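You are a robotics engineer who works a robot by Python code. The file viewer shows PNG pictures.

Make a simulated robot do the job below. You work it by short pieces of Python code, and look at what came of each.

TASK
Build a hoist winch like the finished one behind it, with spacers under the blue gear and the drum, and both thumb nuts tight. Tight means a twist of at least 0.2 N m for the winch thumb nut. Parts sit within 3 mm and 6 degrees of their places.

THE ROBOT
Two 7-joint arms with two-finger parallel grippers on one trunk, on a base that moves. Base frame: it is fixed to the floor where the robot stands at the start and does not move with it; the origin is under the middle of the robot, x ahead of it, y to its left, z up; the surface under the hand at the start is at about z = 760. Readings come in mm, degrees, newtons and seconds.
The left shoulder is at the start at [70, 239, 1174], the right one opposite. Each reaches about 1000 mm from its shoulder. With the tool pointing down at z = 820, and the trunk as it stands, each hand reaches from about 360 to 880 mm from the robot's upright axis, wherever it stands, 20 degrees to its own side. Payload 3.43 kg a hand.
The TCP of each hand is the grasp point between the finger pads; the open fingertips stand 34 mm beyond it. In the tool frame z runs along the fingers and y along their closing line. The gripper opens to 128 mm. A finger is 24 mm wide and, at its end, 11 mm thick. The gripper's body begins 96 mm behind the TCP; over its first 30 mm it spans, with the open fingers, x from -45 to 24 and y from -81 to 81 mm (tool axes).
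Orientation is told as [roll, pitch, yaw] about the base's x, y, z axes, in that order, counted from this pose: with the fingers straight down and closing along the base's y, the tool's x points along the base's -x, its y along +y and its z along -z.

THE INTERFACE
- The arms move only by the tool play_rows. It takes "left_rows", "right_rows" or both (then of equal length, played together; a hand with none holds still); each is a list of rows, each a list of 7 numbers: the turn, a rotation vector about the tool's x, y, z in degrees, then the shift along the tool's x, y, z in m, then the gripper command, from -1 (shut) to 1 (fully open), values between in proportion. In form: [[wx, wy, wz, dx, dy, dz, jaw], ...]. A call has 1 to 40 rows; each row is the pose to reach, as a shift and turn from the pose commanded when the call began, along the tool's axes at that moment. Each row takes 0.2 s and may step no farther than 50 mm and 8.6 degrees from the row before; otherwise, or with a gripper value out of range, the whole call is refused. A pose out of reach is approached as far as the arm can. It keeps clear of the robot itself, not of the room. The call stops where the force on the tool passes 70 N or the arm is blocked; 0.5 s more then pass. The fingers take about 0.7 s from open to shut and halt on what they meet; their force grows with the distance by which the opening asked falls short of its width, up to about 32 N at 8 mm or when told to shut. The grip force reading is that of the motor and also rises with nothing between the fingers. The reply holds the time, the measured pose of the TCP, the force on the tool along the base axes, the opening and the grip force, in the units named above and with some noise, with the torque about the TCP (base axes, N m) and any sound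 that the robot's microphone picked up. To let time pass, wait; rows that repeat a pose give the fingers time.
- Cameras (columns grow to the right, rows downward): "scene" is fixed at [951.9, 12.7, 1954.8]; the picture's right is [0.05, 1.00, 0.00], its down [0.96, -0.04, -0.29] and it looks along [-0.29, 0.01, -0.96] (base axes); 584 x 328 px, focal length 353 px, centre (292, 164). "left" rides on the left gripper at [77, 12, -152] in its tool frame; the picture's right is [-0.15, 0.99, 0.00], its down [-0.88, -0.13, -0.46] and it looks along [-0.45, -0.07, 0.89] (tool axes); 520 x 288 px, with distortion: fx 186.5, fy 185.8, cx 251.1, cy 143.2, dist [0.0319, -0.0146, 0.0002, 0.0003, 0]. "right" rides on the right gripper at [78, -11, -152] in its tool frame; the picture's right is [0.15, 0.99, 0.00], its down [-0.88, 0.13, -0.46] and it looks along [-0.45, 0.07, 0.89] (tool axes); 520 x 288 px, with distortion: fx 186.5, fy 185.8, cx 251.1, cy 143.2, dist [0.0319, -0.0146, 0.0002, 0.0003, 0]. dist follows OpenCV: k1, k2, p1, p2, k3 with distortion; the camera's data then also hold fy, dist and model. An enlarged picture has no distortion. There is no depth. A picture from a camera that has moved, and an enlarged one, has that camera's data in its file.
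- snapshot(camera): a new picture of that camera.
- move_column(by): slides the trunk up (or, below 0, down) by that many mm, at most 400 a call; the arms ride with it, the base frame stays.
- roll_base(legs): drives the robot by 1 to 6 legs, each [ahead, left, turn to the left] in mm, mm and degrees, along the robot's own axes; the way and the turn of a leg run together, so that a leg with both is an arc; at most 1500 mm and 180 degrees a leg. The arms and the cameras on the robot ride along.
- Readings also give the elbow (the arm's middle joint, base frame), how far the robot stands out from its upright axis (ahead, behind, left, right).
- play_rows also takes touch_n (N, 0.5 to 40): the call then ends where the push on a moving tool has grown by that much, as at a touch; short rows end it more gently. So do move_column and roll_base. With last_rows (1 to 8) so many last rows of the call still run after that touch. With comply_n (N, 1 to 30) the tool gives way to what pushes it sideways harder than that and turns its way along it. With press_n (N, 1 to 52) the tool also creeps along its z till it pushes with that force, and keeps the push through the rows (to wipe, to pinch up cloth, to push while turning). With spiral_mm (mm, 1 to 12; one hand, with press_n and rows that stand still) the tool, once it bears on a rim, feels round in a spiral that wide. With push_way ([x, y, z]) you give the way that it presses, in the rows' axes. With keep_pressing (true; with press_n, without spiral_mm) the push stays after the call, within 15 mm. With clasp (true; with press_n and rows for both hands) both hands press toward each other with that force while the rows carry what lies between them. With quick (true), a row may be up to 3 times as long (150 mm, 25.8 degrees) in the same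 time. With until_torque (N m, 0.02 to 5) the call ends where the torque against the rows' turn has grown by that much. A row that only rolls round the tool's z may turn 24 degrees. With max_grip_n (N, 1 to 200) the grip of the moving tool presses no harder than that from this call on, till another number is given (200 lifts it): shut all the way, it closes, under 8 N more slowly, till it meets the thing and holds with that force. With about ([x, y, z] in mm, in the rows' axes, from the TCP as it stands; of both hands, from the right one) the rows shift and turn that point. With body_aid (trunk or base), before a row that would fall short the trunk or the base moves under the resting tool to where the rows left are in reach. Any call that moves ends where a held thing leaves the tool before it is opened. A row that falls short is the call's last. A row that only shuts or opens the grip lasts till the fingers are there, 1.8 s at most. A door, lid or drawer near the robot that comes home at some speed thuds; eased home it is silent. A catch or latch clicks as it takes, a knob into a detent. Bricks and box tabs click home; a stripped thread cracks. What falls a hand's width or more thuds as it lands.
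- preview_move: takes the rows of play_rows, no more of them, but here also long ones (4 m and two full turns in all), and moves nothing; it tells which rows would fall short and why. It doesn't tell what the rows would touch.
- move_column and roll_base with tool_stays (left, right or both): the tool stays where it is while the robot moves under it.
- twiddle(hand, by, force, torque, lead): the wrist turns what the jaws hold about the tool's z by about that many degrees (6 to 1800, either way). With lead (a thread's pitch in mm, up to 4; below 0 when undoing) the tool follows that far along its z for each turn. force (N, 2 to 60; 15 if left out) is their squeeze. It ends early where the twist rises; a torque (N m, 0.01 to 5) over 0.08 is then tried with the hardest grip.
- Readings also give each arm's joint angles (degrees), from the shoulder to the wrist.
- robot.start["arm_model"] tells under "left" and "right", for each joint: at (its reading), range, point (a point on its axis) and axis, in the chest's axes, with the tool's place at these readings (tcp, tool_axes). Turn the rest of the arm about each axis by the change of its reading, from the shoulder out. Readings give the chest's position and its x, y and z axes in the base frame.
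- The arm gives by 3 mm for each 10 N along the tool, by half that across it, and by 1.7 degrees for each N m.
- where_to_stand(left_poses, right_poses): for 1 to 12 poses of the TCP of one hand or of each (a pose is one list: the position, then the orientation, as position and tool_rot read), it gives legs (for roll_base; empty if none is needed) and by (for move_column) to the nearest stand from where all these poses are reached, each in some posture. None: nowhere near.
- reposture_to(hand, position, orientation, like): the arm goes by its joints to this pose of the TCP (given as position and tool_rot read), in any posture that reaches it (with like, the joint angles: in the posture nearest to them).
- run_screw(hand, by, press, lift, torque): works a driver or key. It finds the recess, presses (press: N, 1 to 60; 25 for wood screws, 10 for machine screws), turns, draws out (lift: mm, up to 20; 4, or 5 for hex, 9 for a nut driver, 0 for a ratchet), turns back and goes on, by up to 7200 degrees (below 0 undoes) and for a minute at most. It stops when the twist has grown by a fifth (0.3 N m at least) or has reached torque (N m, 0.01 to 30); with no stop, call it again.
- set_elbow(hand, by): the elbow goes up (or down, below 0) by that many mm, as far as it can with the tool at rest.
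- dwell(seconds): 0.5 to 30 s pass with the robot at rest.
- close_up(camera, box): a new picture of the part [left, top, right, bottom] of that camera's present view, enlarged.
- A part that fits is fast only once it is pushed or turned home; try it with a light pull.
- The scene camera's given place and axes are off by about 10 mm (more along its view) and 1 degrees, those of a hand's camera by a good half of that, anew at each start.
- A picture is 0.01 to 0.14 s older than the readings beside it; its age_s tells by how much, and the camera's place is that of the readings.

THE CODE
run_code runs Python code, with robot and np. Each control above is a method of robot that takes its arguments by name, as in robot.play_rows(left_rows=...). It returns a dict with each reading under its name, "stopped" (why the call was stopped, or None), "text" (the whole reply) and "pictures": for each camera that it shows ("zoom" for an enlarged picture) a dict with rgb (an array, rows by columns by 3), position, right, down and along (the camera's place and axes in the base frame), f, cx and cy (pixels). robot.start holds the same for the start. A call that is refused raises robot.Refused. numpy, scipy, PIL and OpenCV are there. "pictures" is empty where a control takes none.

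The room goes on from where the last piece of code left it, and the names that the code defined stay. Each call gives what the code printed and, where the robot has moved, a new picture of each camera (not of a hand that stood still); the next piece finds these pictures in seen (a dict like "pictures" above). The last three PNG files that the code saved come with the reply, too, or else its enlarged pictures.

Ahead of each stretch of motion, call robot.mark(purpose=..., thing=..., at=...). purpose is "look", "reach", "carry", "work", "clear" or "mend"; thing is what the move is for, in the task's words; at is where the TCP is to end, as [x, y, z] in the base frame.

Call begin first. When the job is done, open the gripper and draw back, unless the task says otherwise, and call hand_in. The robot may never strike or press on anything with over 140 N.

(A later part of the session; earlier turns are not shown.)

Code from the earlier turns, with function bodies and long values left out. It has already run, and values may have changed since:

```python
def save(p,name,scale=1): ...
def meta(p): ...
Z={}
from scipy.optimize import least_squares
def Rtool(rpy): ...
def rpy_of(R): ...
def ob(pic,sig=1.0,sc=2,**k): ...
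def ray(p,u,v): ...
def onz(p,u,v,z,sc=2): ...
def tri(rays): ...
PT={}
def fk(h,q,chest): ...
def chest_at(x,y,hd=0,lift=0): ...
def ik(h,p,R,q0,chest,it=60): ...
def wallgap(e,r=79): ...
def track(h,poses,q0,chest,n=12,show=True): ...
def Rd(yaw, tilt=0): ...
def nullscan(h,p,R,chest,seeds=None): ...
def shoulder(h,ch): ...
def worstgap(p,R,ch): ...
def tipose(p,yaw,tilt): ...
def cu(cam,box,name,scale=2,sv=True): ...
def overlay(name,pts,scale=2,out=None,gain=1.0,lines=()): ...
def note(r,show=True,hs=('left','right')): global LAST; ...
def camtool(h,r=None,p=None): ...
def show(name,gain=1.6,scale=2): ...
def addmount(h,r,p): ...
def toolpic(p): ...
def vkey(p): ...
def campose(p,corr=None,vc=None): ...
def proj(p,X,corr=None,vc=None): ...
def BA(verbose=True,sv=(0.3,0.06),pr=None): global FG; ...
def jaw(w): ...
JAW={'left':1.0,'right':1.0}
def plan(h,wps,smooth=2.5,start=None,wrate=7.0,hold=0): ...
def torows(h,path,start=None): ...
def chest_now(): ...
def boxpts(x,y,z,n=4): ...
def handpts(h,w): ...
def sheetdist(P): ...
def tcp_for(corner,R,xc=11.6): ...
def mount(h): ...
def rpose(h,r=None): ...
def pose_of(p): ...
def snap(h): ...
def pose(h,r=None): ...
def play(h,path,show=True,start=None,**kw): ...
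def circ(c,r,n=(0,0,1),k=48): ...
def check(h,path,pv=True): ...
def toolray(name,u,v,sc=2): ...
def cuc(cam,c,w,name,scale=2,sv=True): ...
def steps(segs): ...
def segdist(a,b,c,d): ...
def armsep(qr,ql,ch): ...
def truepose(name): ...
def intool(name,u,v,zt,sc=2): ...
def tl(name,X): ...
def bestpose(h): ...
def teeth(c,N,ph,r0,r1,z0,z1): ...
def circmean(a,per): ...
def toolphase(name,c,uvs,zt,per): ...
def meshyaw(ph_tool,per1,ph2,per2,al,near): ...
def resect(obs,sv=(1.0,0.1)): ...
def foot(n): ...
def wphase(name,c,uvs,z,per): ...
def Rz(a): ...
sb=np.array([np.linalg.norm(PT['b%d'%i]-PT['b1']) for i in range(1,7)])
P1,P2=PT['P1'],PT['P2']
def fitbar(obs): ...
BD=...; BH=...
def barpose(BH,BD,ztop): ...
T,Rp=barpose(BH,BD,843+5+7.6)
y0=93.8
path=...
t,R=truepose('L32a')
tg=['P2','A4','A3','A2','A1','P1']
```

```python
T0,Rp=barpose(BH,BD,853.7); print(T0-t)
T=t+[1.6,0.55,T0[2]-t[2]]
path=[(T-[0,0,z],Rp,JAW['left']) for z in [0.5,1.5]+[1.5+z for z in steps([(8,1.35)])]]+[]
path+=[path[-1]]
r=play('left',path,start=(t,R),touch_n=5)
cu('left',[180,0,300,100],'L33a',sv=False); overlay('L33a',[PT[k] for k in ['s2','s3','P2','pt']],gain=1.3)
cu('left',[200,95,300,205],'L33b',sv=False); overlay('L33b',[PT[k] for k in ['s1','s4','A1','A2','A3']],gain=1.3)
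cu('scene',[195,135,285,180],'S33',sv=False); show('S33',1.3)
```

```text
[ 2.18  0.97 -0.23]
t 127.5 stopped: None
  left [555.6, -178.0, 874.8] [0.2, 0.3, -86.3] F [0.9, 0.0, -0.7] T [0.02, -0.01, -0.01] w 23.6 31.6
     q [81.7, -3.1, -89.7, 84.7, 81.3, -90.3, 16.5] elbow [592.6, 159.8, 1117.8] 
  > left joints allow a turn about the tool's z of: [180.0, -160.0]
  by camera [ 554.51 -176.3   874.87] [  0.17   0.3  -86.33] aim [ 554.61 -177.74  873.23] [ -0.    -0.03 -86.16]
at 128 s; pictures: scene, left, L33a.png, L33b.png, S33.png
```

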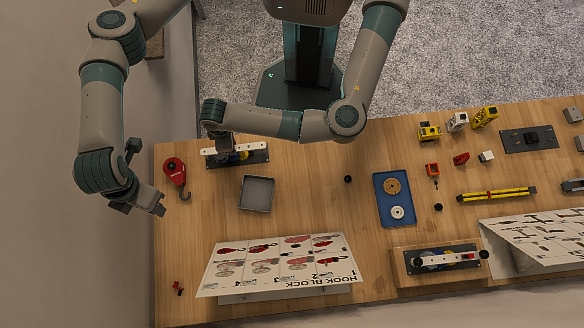

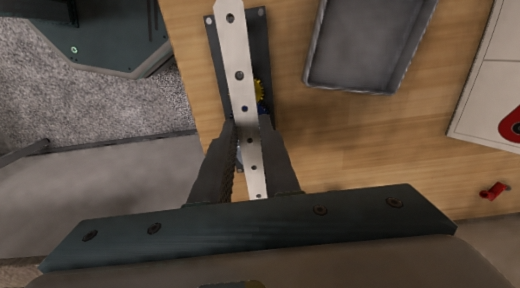

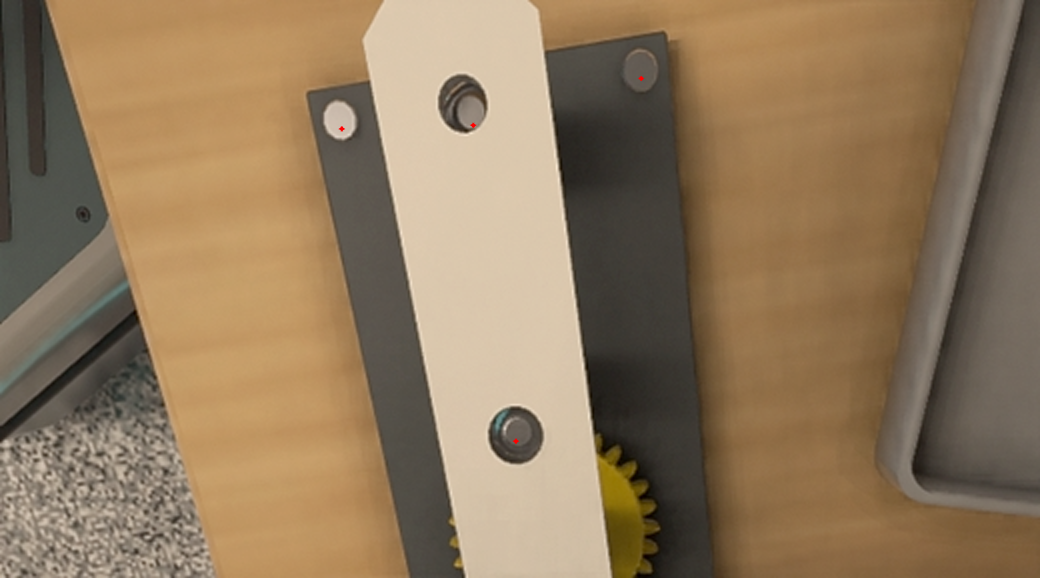

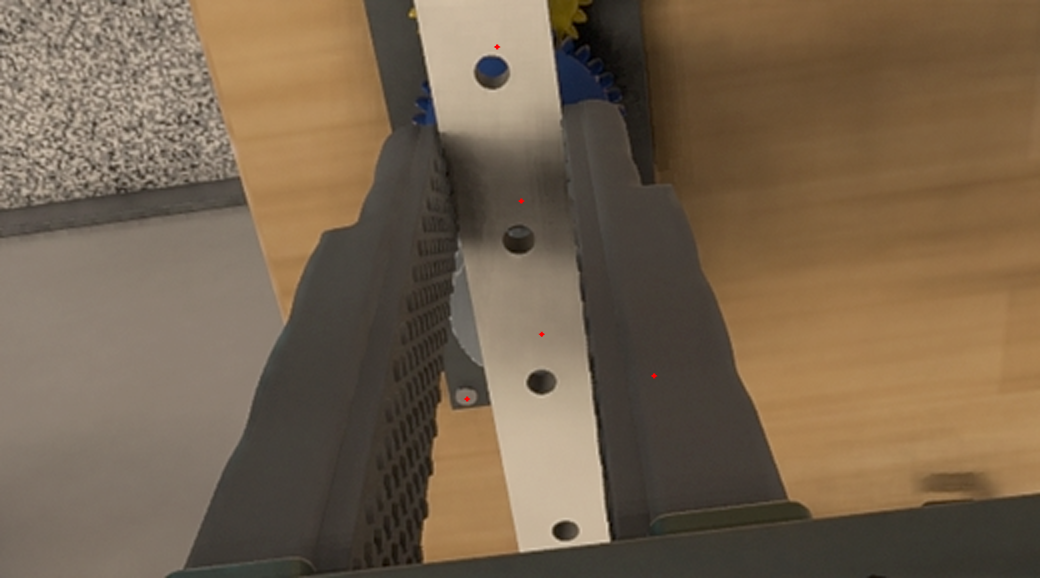

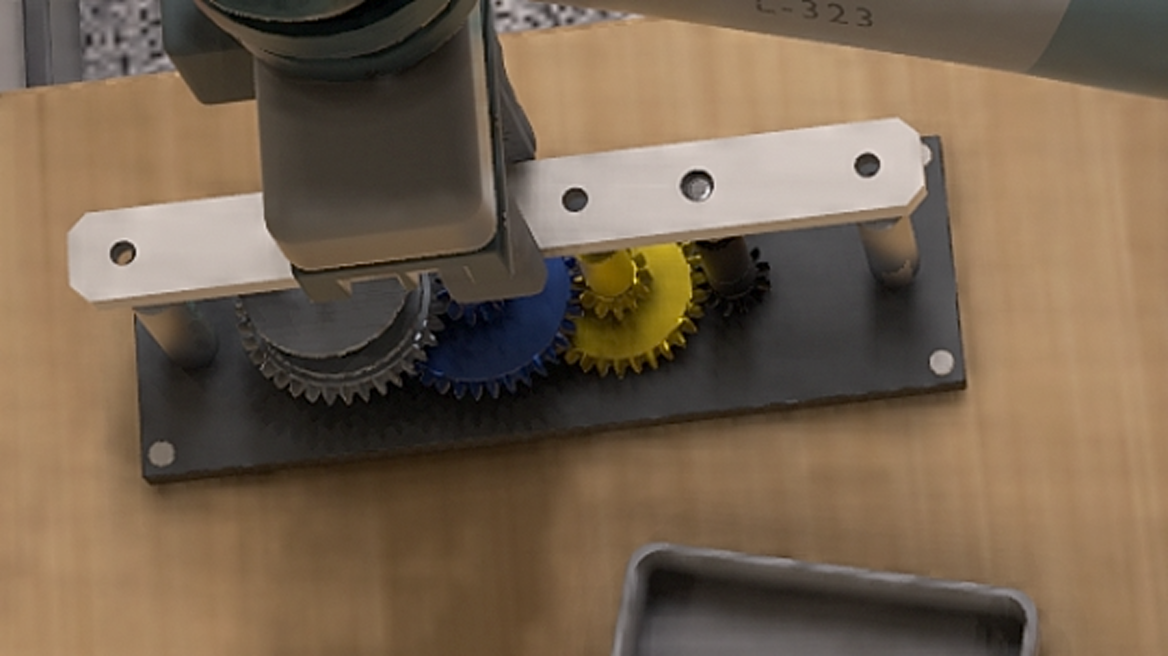

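```python
resect([('L33a',PT['s2'],340,120,1),('L33a',PT['s3'],640,70,1),('L33b',PT['s1'],466,397,1),('L33a',PT['P2'],470,110,2)])
t,R=truepose('L33a'); print(t,rpy_of(R))
for i,k,uv,(pic,u,v) in [(0,'P2',(867,164),('L33a',463,104)),(1,'A4',(697,185),('L33a',516,435)),(2,'A3',(575,199),('L33b',492,72)),(5,'P1',(122,252),('L33b',565,530))]:
    z=(t+R@BH[i])[2]; print(k,t+R@BH[i]-PT[k],'scene',onz('S33',*uv,z)-PT[k],'tri',tri([ray(Z['S33'],uv[0]/2,uv[1]/2),ray(Z[pic],u/2,v/2)])-PT[k])
```

```text
resect [ 0.31  1.32  1.2   0.07  0.   -0.03] max res 1.7737248586552568
[ 554.7  -177.87  874.3 ] [  0.17   0.36 -86.3 ]
P2 [-0.19 -0.12 11.12] scene [-0.72 -0.13 11.12] tri [-0.21 -0.16 12.25]
A4 [-0.38 -0.17 61.95] scene [-0.63 -0.03 61.95] tri [-0.31  0.07 62.86]
A3 [-0.36 -0.3  21.56] scene [-0.71 -0.21 21.56] tri [-0.33 -0.02 22.54]
P1 [-0.63 -0.58  9.63] scene [-1.01 -0.78  9.63] tri [-0.82 -0.69  9.53]
at 128 s; pictures: none, as the robot has not moved
```

```python
T=t+[0.3,0.15,0]
path=[(T-[0,0,z],R,JAW['left']) for z in steps([(25,1.25)])]
r=play('left',path,start=(t,R),touch_n=7)
cu('left',[180,0,300,100],'L34a',sv=False); overlay('L34a',[],gain=1.3)
cu('left',[200,95,300,205],'L34b',sv=False); overlay('L34b',[],gain=1.3)
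cu('scene',[195,135,285,180],'S34',sv=False); show('S34',1.3)
```

```text
t 131.7 stopped: None
  left [556.2, -177.1, 853.3] [0.1, -0.2, -86.2] F [-0.7, -0.1, 4.9] T [-0.25, -0.03, -0.01] w 23.6 32.2
     q [79.8, -2.9, -90.7, 84.3, 79.4, -88.7, 16.1] elbow [588.6, 162.5, 1106.1] 
  > left joints allow a turn about the tool's z of: [180.0, -170.0]
  by camera [ 554.58 -176.12  851.67] [  0.31  -0.02 -86.35] aim [ 555.   -177.72  849.3 ] [  0.17   0.36 -86.3 ]
at 132 s; pictures: scene, left, L34a.png, L34b.png, S34.png
```

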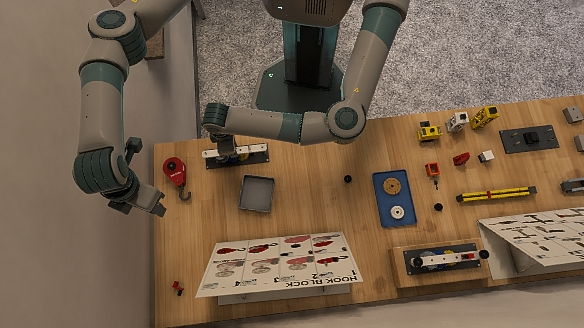

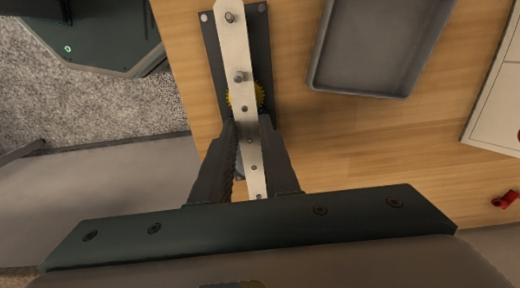

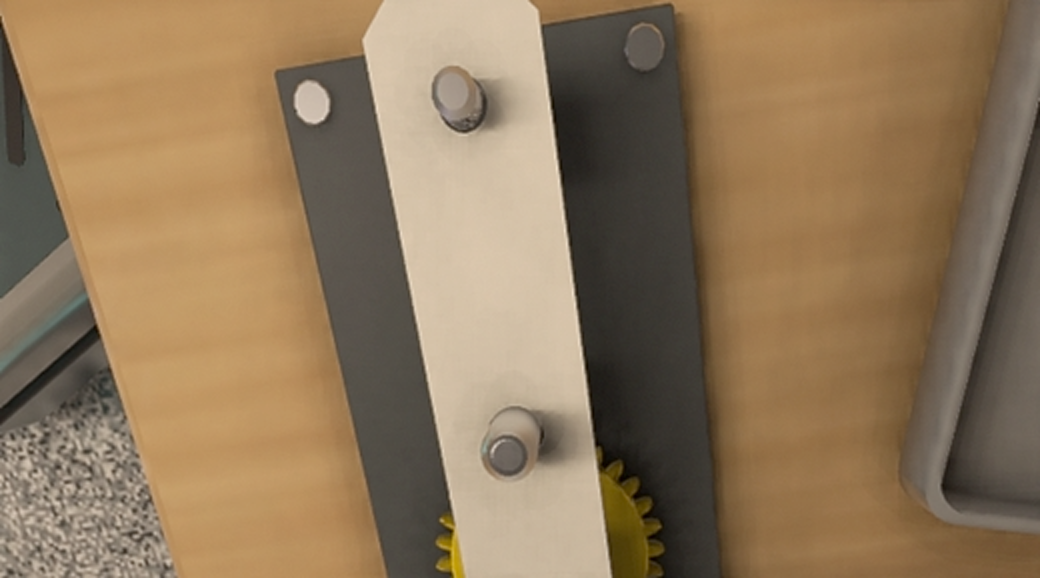

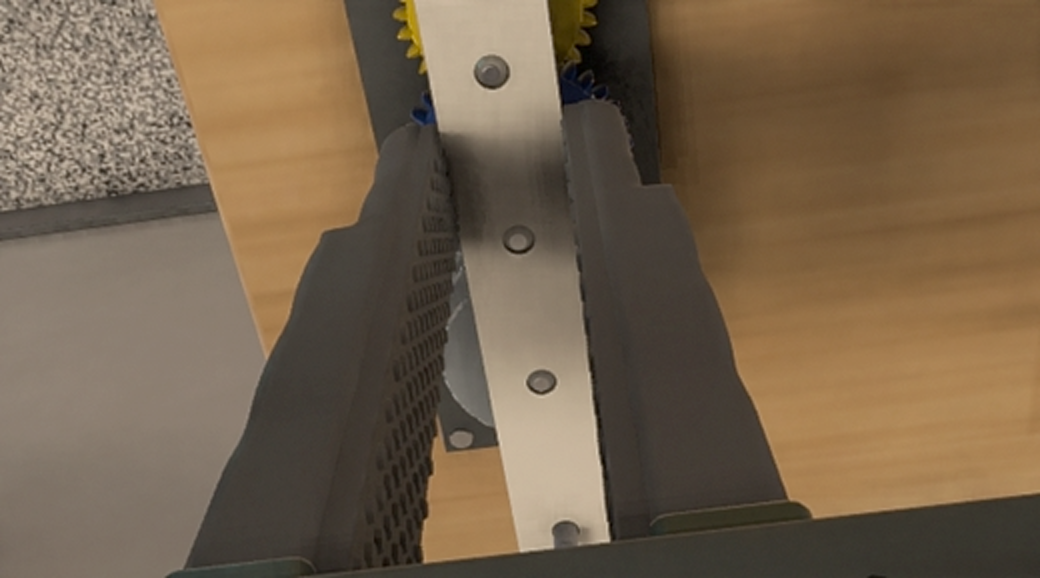

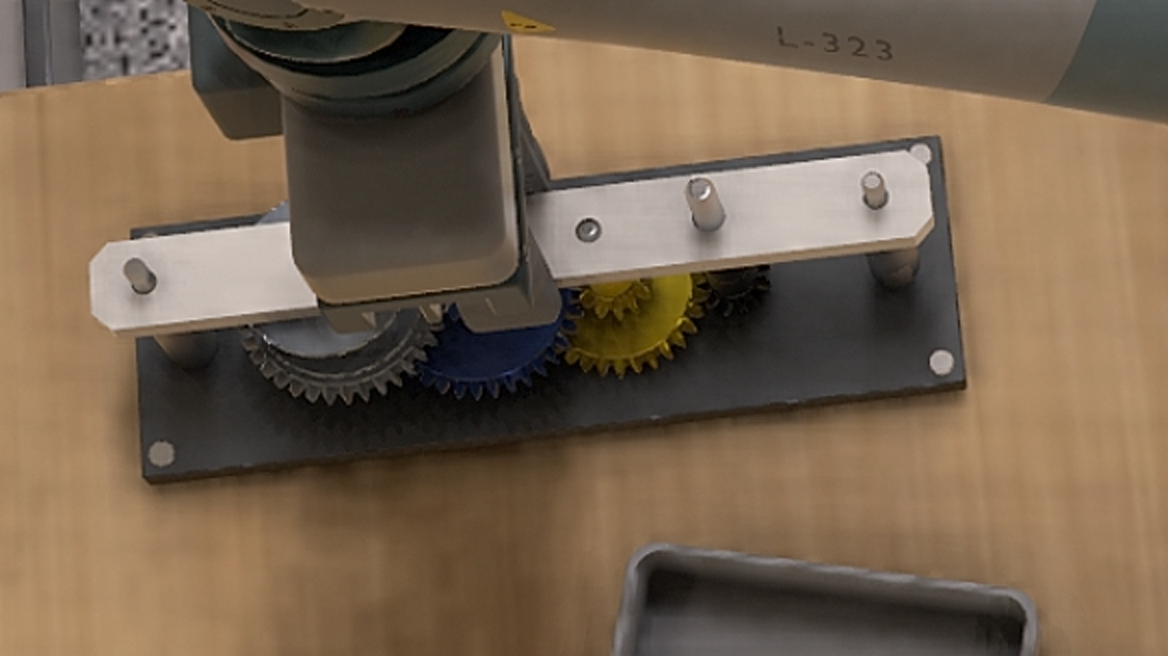

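```python
t,R=bestpose('left'); N1=PT['nut1']; print(N1); Rg=Rd(-15); G=np.array([N1[0],N1[1],802.0])
rel=[(t+[0,0,1],R,jaw(31)),(t+[0,0,2.5],R,jaw(36))]; JAW['left']=jaw(36)
p1=rel+plan('left',[(t+[0,0,45],R,38,20),([G[0]-20,G[1]-60,880],Rd(-25),46,44),([G[0],G[1],835],Rg,46,30),(G+[0,0,8],Rg,44,16),(G,Rg,44,7)],start=(t+[0,0,2.5],R),hold=1)
check('left',p1,pv=False); print([np.round(p) for p,_,_ in p1[:10]])
robot.mark(purpose='reach',thing='thumb nut',at=[float(G[0]),float(G[1]),796.5])
r=play('left',p1,start=(t,R))
cu('left',[210,90,285,140],'L35',sv=False); overlay('L35',[N1],gain=2.0)
cu('scene',[195,135,285,180],'S35',sv=False); show('S35',1.3)
```

```text
[664.23 206.95 774.15]
22 rows {'wall': 268.75, 'sheet': 183.92, 'lowz': 898.0, 'elb': 575.92, 'worst': 1000000000.0, 'err': 0.0} [ 71.  47. -87. 110.  74. -84.  63.] [ 563.  527. 1082.]
[array([ 555., -177.,  853.]), array([ 555., -177.,  855.]), array([ 555., -177.,  859.]), array([ 555., -177.,  871.]), array([ 557., -171.,  886.]), array([ 562., -152.,  894.]), array([ 571., -119.,  894.]), array([581., -83., 892.]), array([591., -47., 890.]), array([601., -11., 889.])]
t 136.7 stopped: None
  left [663.7, 209.0, 801.9] [0.2, 0.3, -15.1] F [-0.3, -0.9, 1.2] T [0.01, 0.01, -0.03] w 43.8 0.1
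     q [72.4, 47.7, -87.9, 110.7, 74.9, -84.2, 63.5] elbow [564.2, 534.4, 1084.4] 
  > left joints allow a turn about the tool's z of: [240.0, -110.0]
  by camera [664.89 208.45 800.62] [  0.23   0.25 -15.11] aim [664.23 206.95 802.  ] [  0.   0. -15.]
at 137 s; pictures: scene, left, L35.png, S35.png
```

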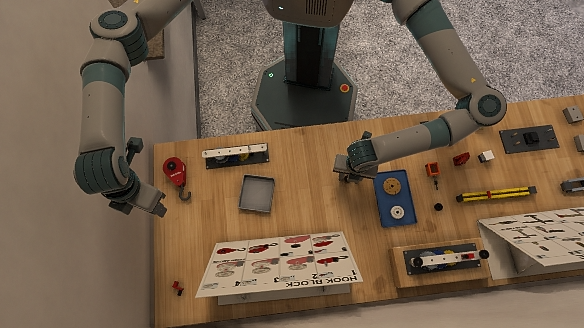

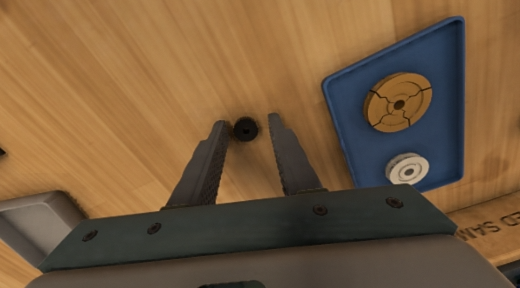

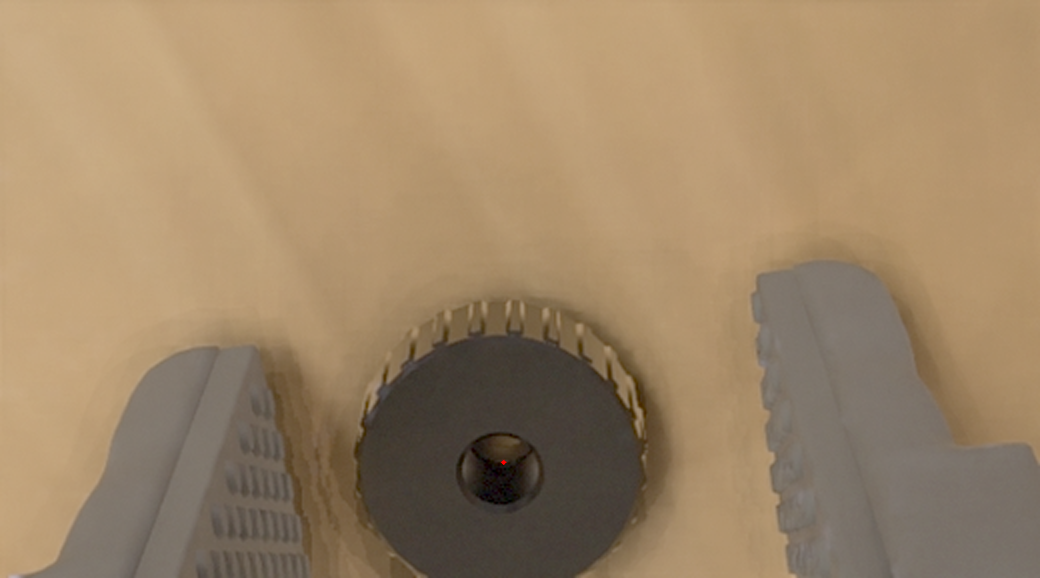

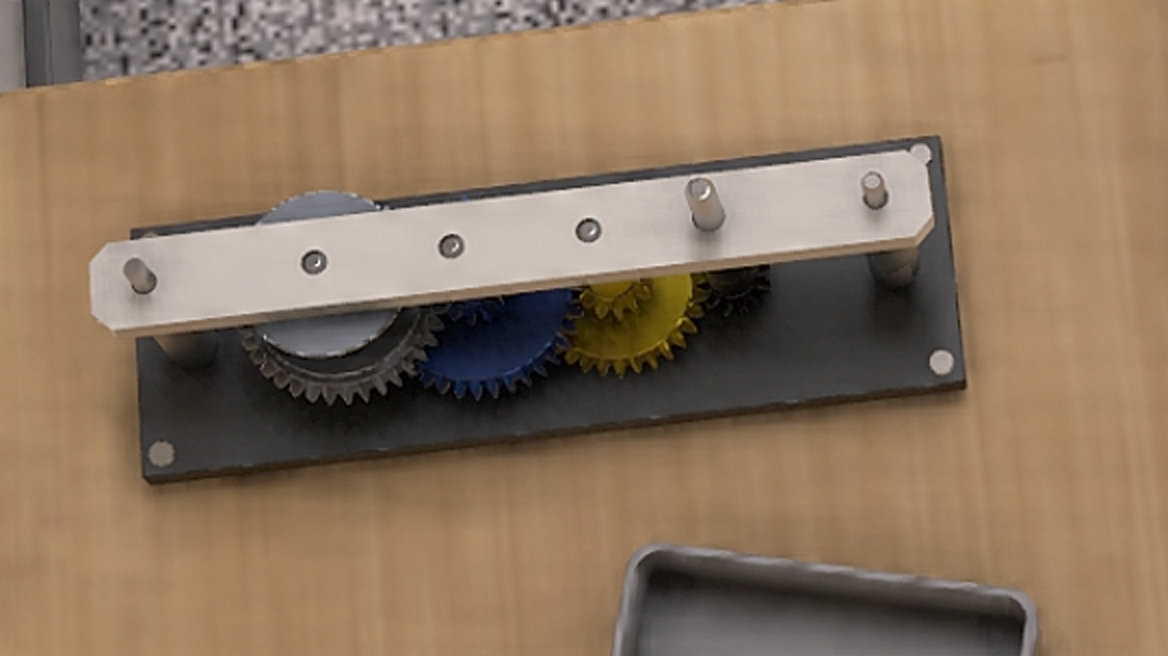

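```python
q=intool('L35',500,472,27.0); print(q)
for uv in [(357,470),(648,470)]: X=intool('L35',*uv,27.0)-q; print(np.hypot(X[0],X[1]))
t,R=bestpose('left'); G2=t+R@[q[0]*0.75,q[1]*0.75,0]; G2[2]=797.0; Rg=Rd(-15)
r=play('left',[((t+G2)/2,Rg,jaw(40)),(G2,Rg,jaw(37)),(G2,Rg,jaw(34)),(G2,Rg,jaw(32)),(G2,Rg,jaw(8)),(G2,Rg,jaw(8))],start=(t,R))
cu('left',[210,100,285,150],'L36',sv=False); show('L36',2.2)
```

```text
[-0.99 -2.25 27.  ]
12.952438790984479
13.425996118440304
t 138.6 stopped: None
  left [663.3, 206.5, 795.9] [0.2, 0.0, -14.6] F [-0.2, 0.9, -0.5] T [0.01, 0.0, -0.02] w 24.7 32.0
     q [71.8, 47.3, -88.0, 110.6, 74.1, -83.8, 64.4] elbow [564.1, 525.9, 1081.8] 
  > left joints allow a turn about the tool's z of: [240.0, -110.0]
  by camera [662.95 205.73 796.31] [  0.25   0.03 -14.57] aim [664.57 206.9  797.  ] [  0.   0. -15.]
at 139 s; pictures: scene, left, L36.png
```

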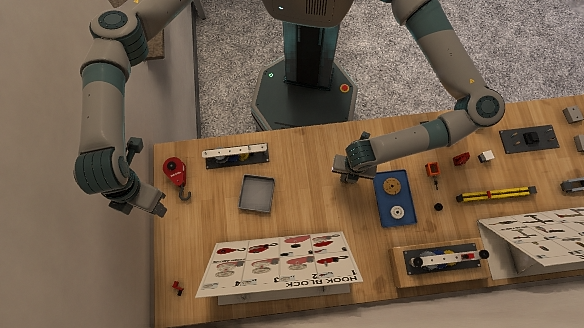

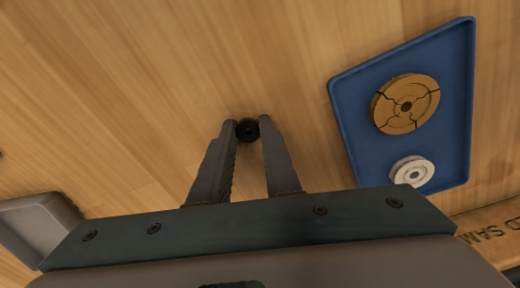

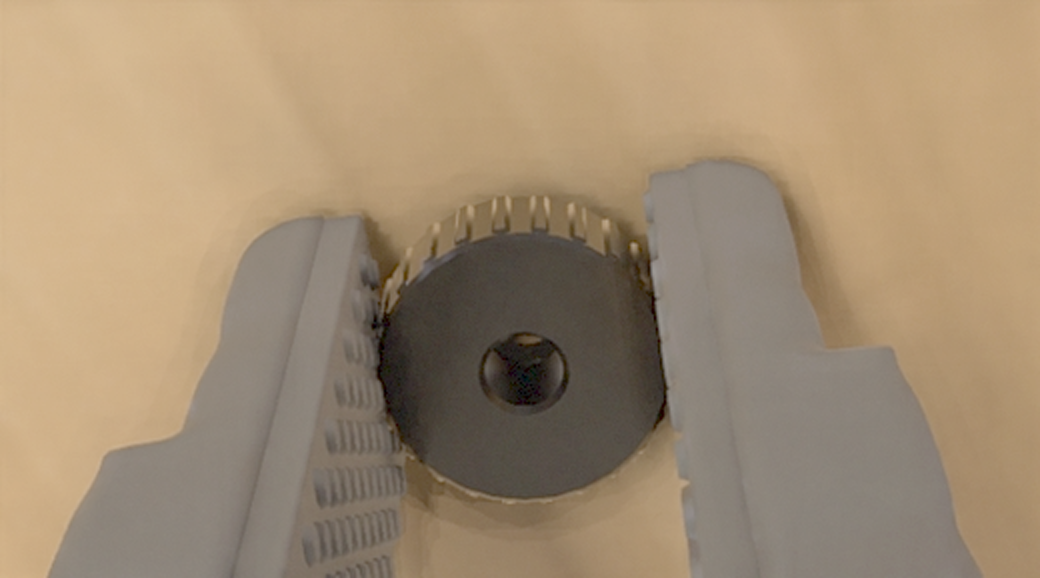

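```python
HN=intool('L36',524,373,22.0); print(HN)
hb=np.array([HN[0],HN[1],35.8]); Rp=Rd(58); T=P1+[0,0,6]-Rp@hb
t,R=bestpose('left')
path=plan('left',[(t+[0,0,25],R,None,16),(t+[-10,-60,95],Rd(0),None,38),(T+[25,55,24],Rd(54),None,44),(T+[0,0,14],Rp,None,22),(T,Rp,None,7)],start=(t,R),hold=1)
check('left',path); print([np.round(p) for p,_,_ in path[-10:]])
```

```text
[-0.7   0.02 22.  ]
21 rows {'wall': 133.16, 'sheet': 183.61, 'lowz': 895.25, 'elb': 484.69, 'worst': 1000000000.0, 'err': 0.0} [ 79. -18. -84.  60.  76. -93. 149.] [ 538.   65. 1105.]
every row is in reach
[array([ 601., -137.,  899.]), array([ 593., -179.,  900.]), array([ 584., -213.,  899.]), array([ 576., -239.,  897.]), array([ 568., -257.,  893.]), array([ 563., -268.,  888.]), array([ 561., -272.,  882.]), array([ 561., -272.,  878.]), array([ 561., -272.,  877.]), array([ 561., -272.,  877.])]
at 139 s; pictures: scene
```

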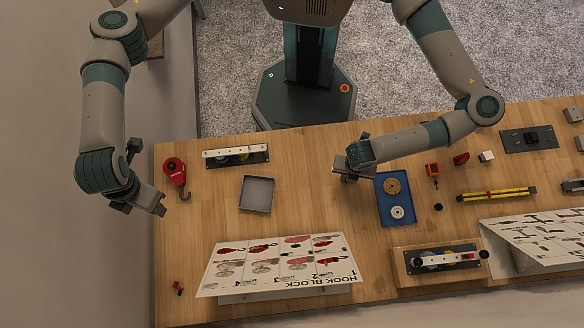

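```python
robot.mark(purpose='carry',thing='thumb nut',at=[float(T[0]),float(T[1]),869.0])
r=play('left',path,start=(t,R))
cu('left',[170,85,330,205],'L37',sv=False); overlay('L37',[PT[k] for k in ['s1','s4','A1','A2','A3','P1','s2','s3']],gain=1.6)
cuc('scene',(215,153),50,'S37',sv=False); overlay('S37',[P1+[0,0,20]],gain=1.6,lines=[circ(P1+[0,0,20],13)])
```

```text
t 143.7 stopped: None
  left [559.6, -271.6, 879.3] [-0.3, 0.2, 57.6] F [0.0, -0.4, 0.1] T [-0.01, -0.01, -0.02] w 24.7 32.1
     q [79.0, -16.8, -84.0, 62.0, 75.9, -92.6, 150.5] elbow [540.1, 70.1, 1108.7] 
  > left joints allow a turn about the tool's z of: [320.0, -20.0]
  by camera [ 560.19 -271.73  879.37] [-0.23  0.2  57.62] aim [ 560.77 -272.03  876.8 ] [ 0.  0. 58.]
at 144 s; pictures: scene, left, L37.png, S37.png
```

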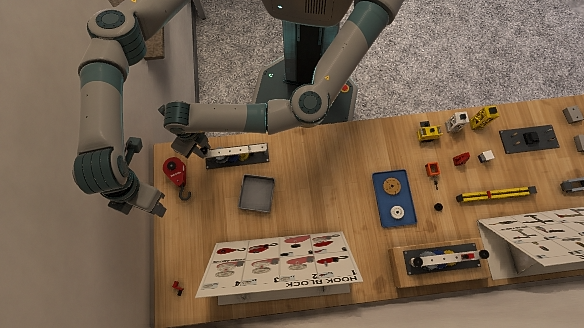

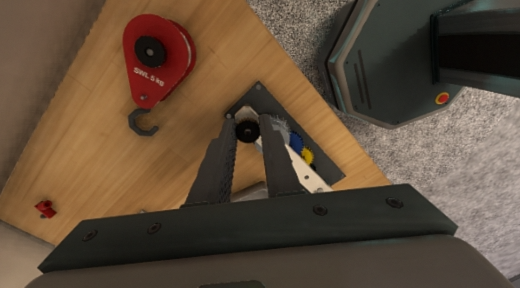

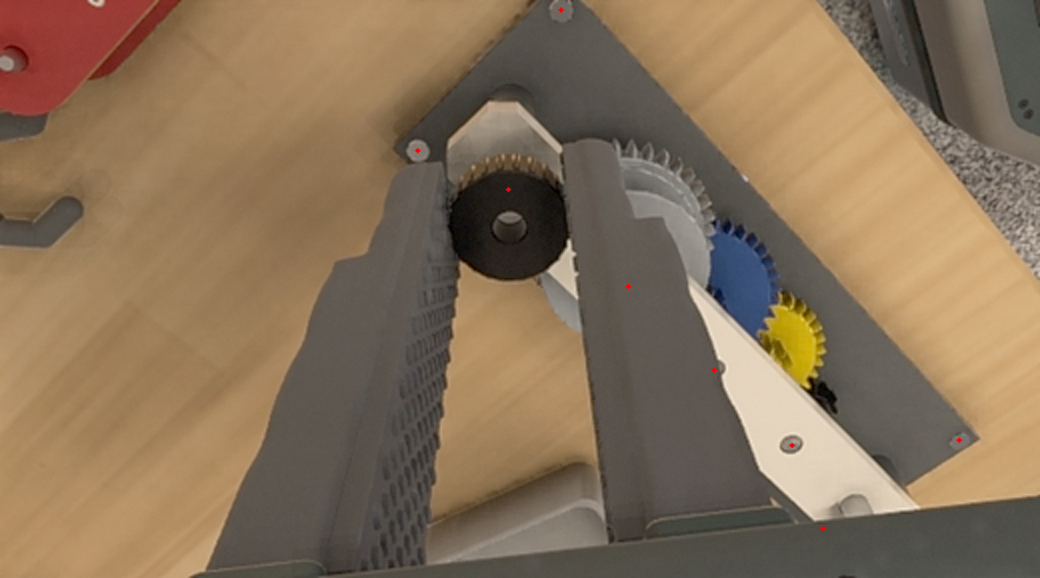

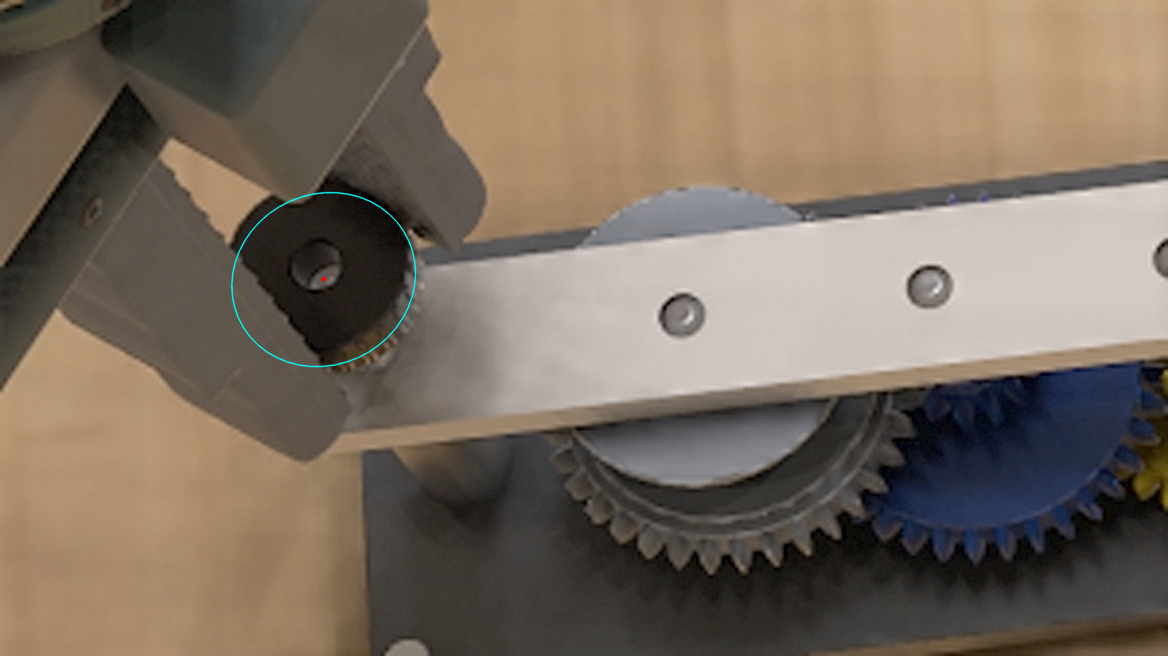

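```python
resect([('L37',PT['s1'],561,10,1),('L37',PT['s4'],418,151,1),('L37',PT['A3'],791,443,1.5),('L37',PT['s2'],960,441,1.5)])
t,R=truepose('L37'); print(t,rpy_of(R),'bottom',t+R@hb-P1,'top',t+R@HN-P1)
X=tri([ray(Z['S37'],316/2,265/2),ray(Z['L37'],510/2,227/2)]); print(X-P1,R.T@(X-t))
```

```text
resect [ 0.16  0.22 -0.38  0.03 -0.03  0.01] max res 1.4739064092021197
[ 560.12 -271.72  879.78] [-0.25  0.23 57.6 ] bottom [-0.6   0.1   8.99] top [-0.62  0.18 22.79]
[-0.96 -0.18 23.56] [-0.21  0.12 21.23]
at 144 s; pictures: none, as the robot has not moved
```

```python
Rp=Rd(57.8); T=t+[0.5,0,0]
path=[(T-[0,0,z],Rp,JAW['left']) for z in steps([(7,2.4),(7,0.7)])]
r=play('left',path,start=(t,R),touch_n=3)
cu('left',[170,85,330,205],'L38',sv=False); overlay('L38',[PT[k] for k in ['s1','s4','A3','s2']],gain=1.6)
cuc('scene',(215,153),50,'S38',sv=False); show('S38',1.6)
```

```text
t 146.4 stopped: stopped in row 11 (left hand): the force on the tool changed by as much as was asked; the commanded pose now lies on the row's line, as far along as the tool got
  left [560.6, -271.5, 869.7] [0.0, -0.3, 58.1] F [0.6, 0.3, 0.8] T [-0.01, -0.02, 0.04] w 24.7 31.9
     q [78.2, -17.3, -84.4, 60.8, 75.3, -92.4, 150.4] elbow [535.9, 67.6, 1099.3] 
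  > left joints allow a turn about the tool's z of: [320.0, -20.0]
  > stopped in row 11 (left hand): the force on the tool changed by as much as was asked; the commanded pose now lies on the row's line, as far along as the tool got
  by camera [ 561.45 -270.55  868.22] [ 0.11 -0.4  58.24] aim [ 560.62 -271.72  865.78] [ 0.   0.  57.8]
at 146 s; pictures: scene, left, L38.png, S38.png
```

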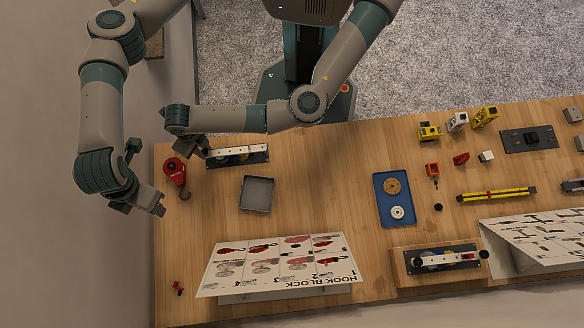

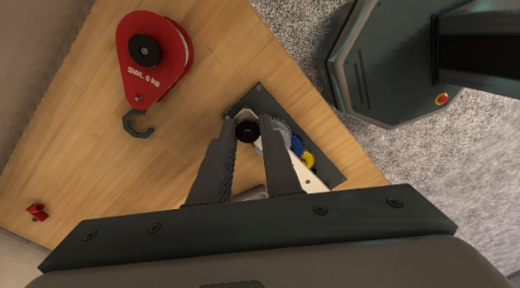

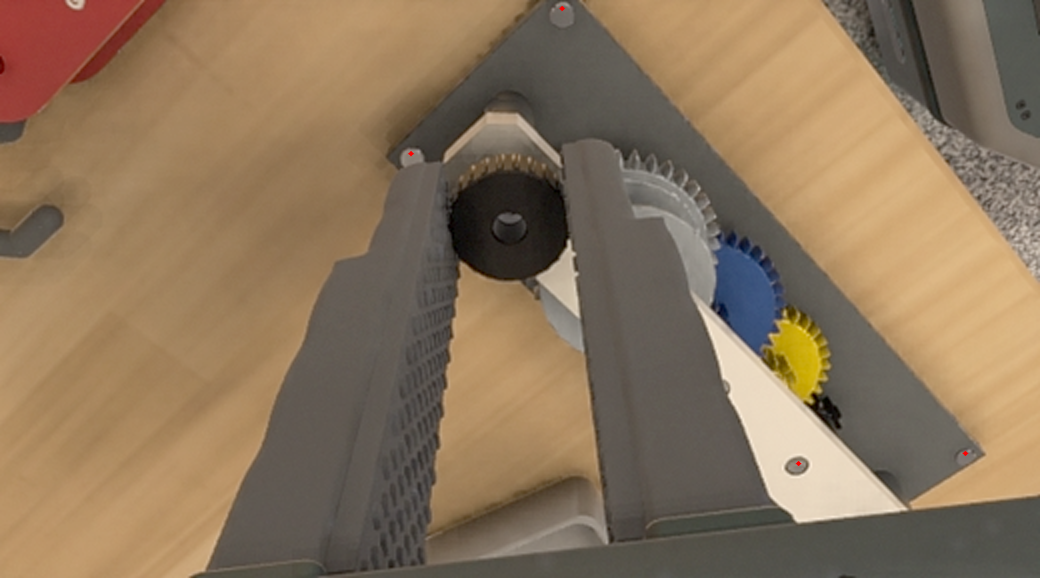

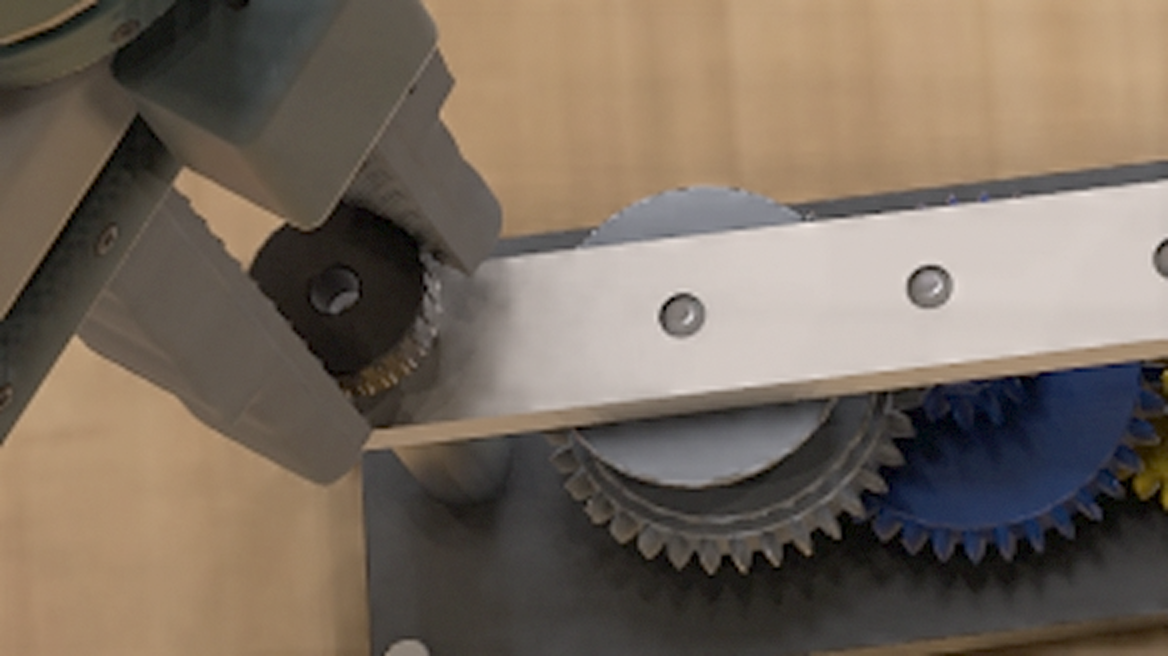

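```python
resect([('L38',PT['s1'],562,14,1),('L38',PT['s4'],412,158,1),('L38',PT['A3'],796,465,1.5),('L38',PT['s2'],966,457,1.5)])
t,R=truepose('L38'); print(t,rpy_of(R),'bottom',t+R@hb-P1,'top',t+R@HN-P1)
X=tri([ray(Z['S38'],336/2,290/2),ray(Z['L38'],510/2,227/2)]); print(X-P1,R.T@(X-t))
```

```text
resect [ 0.21 -0.75 -1.11  0.07 -0.06 -0.  ] max res 1.3404241345055348
[ 560.55 -271.56  868.77] [ 0.07 -0.32 58.21] bottom [-0.16  0.67 -2.02] top [-0.19  0.6  11.78]
[-0.72  0.03 13.16] [ 0.05  0.19 20.61]
at 146 s; pictures: none, as the robot has not moved
```

```python
robot.mark(purpose='work',thing='thumb nut',at=[float(P1[0]),float(P1[1]),860.0])
j=JAW['left']
angs=[0,0,6]+list(np.arange(21,307,15))
rows=[[0,0,float(a),0,0,0,j] for a in angs]
r=note(robot.play_rows(left_rows=rows,press_n=4,until_torque=0.15),hs=('left',))
cu('left',[150,60,350,205],'L39',sv=False); overlay('L39',[PT[k] for k in ['s1','s4','A3','s2','A1','A2']],gain=1.6)
cuc('scene',(215,153),50,'S39',sv=False); show('S39',1.6)
```

```text
t 151.7 stopped: None
  left [561.4, -272.8, 861.4] [-0.2, 0.1, 111.7] F [3.1, -1.6, 2.4] T [-0.02, -0.12, -0.02] w 24.6 31.8
     q [81.0, -17.0, -90.3, 60.8, 80.8, -87.7, -155.3] elbow [541.5, 67.8, 1121.6] 
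  > left joints allow a turn about the tool's z of: [10.0, -330.0]
at 152 s; pictures: scene, left, L39.png, S39.png
```

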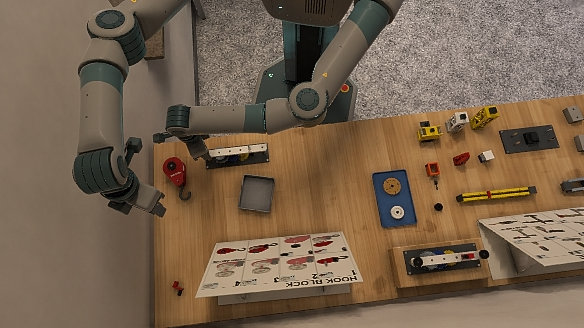

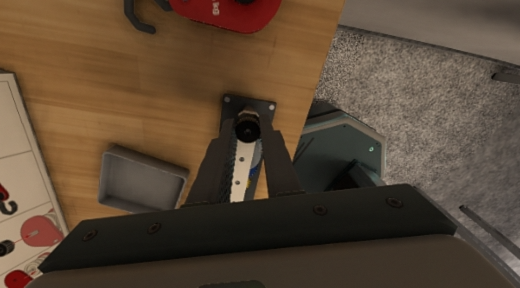

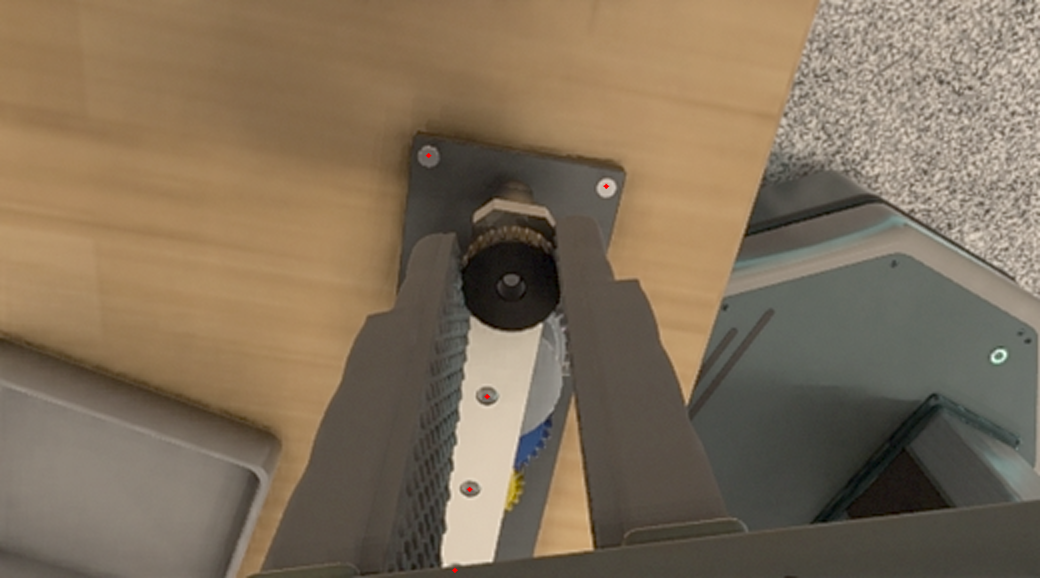

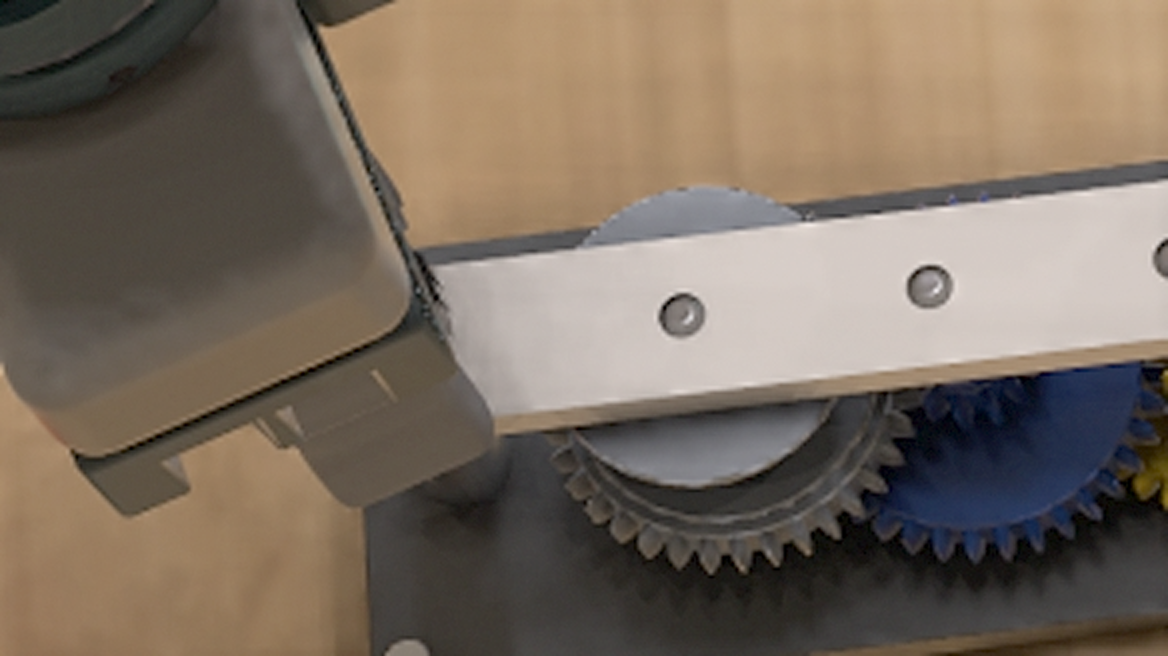

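```python
resect([('L39',PT['s1'],606,187,1),('L39',PT['s4'],428,156,1),('L39',PT['A1'],487,395,1.5),('L39',PT['A2'],470,488,1.5)])
t,R=truepose('L39'); print(t,rpy_of(R),'bottom',t+R@hb-P1,'tool axis',t+R@[0,0,28]-P1)
cu('left',[210,100,285,150],'L39b',sv=False); show('L39b',2.2)
cu('right',[0,0,260,144],'R39',sv=False)
```

```text
resect [ 0.09  0.12 -0.78  0.01  0.01  0.01] max res 0.8940222058196429
[ 561.   -271.93  862.51] [ -0.12   0.05 111.82] bottom [-0.32  0.13 -8.29] tool axis [-0.06 -0.51 -0.49]
at 152 s; pictures: L39b.png
```

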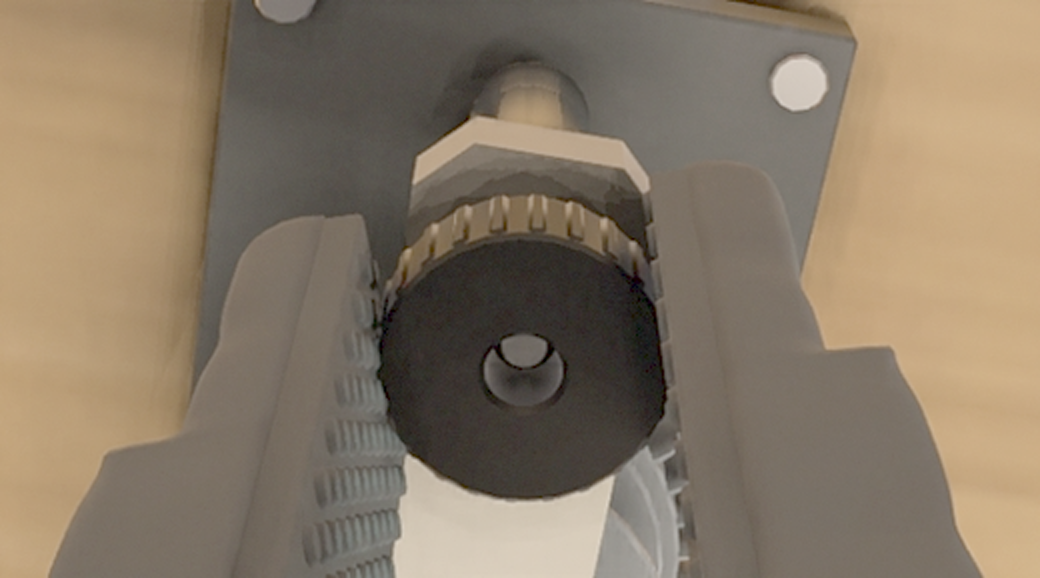

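```python
r=note(robot.twiddle(hand='left',by=1800,force=15,torque=0.33,lead=1.0),hs=('left',))
JAW['left']=jaw(r['left_grip_width'])
cu('left',[150,60,350,205],'L40',sv=False); overlay('L40',[PT[k] for k in ['s1','s4','A3','s2','A1','A2']],gain=1.6)
cu('left',[210,100,285,150],'L40b',sv=False); show('L40b',2.2)
```

```text
t 218.0 stopped: None
  left [562.2, -271.9, 860.0] [-0.6, 0.4, 120.9] F [0.2, -0.4, 0.6] T [0.01, 0.0, 0.01] w 38.9 0.0
     q [77.7, -17.0, -84.8, 61.5, 74.6, -91.8, -146.5] elbow [538.5, 71.2, 1096.8] 
  > fingers rolled: 890.0
  > strokes: 6
at 218 s; pictures: scene, left, L40.png, L40b.png
```

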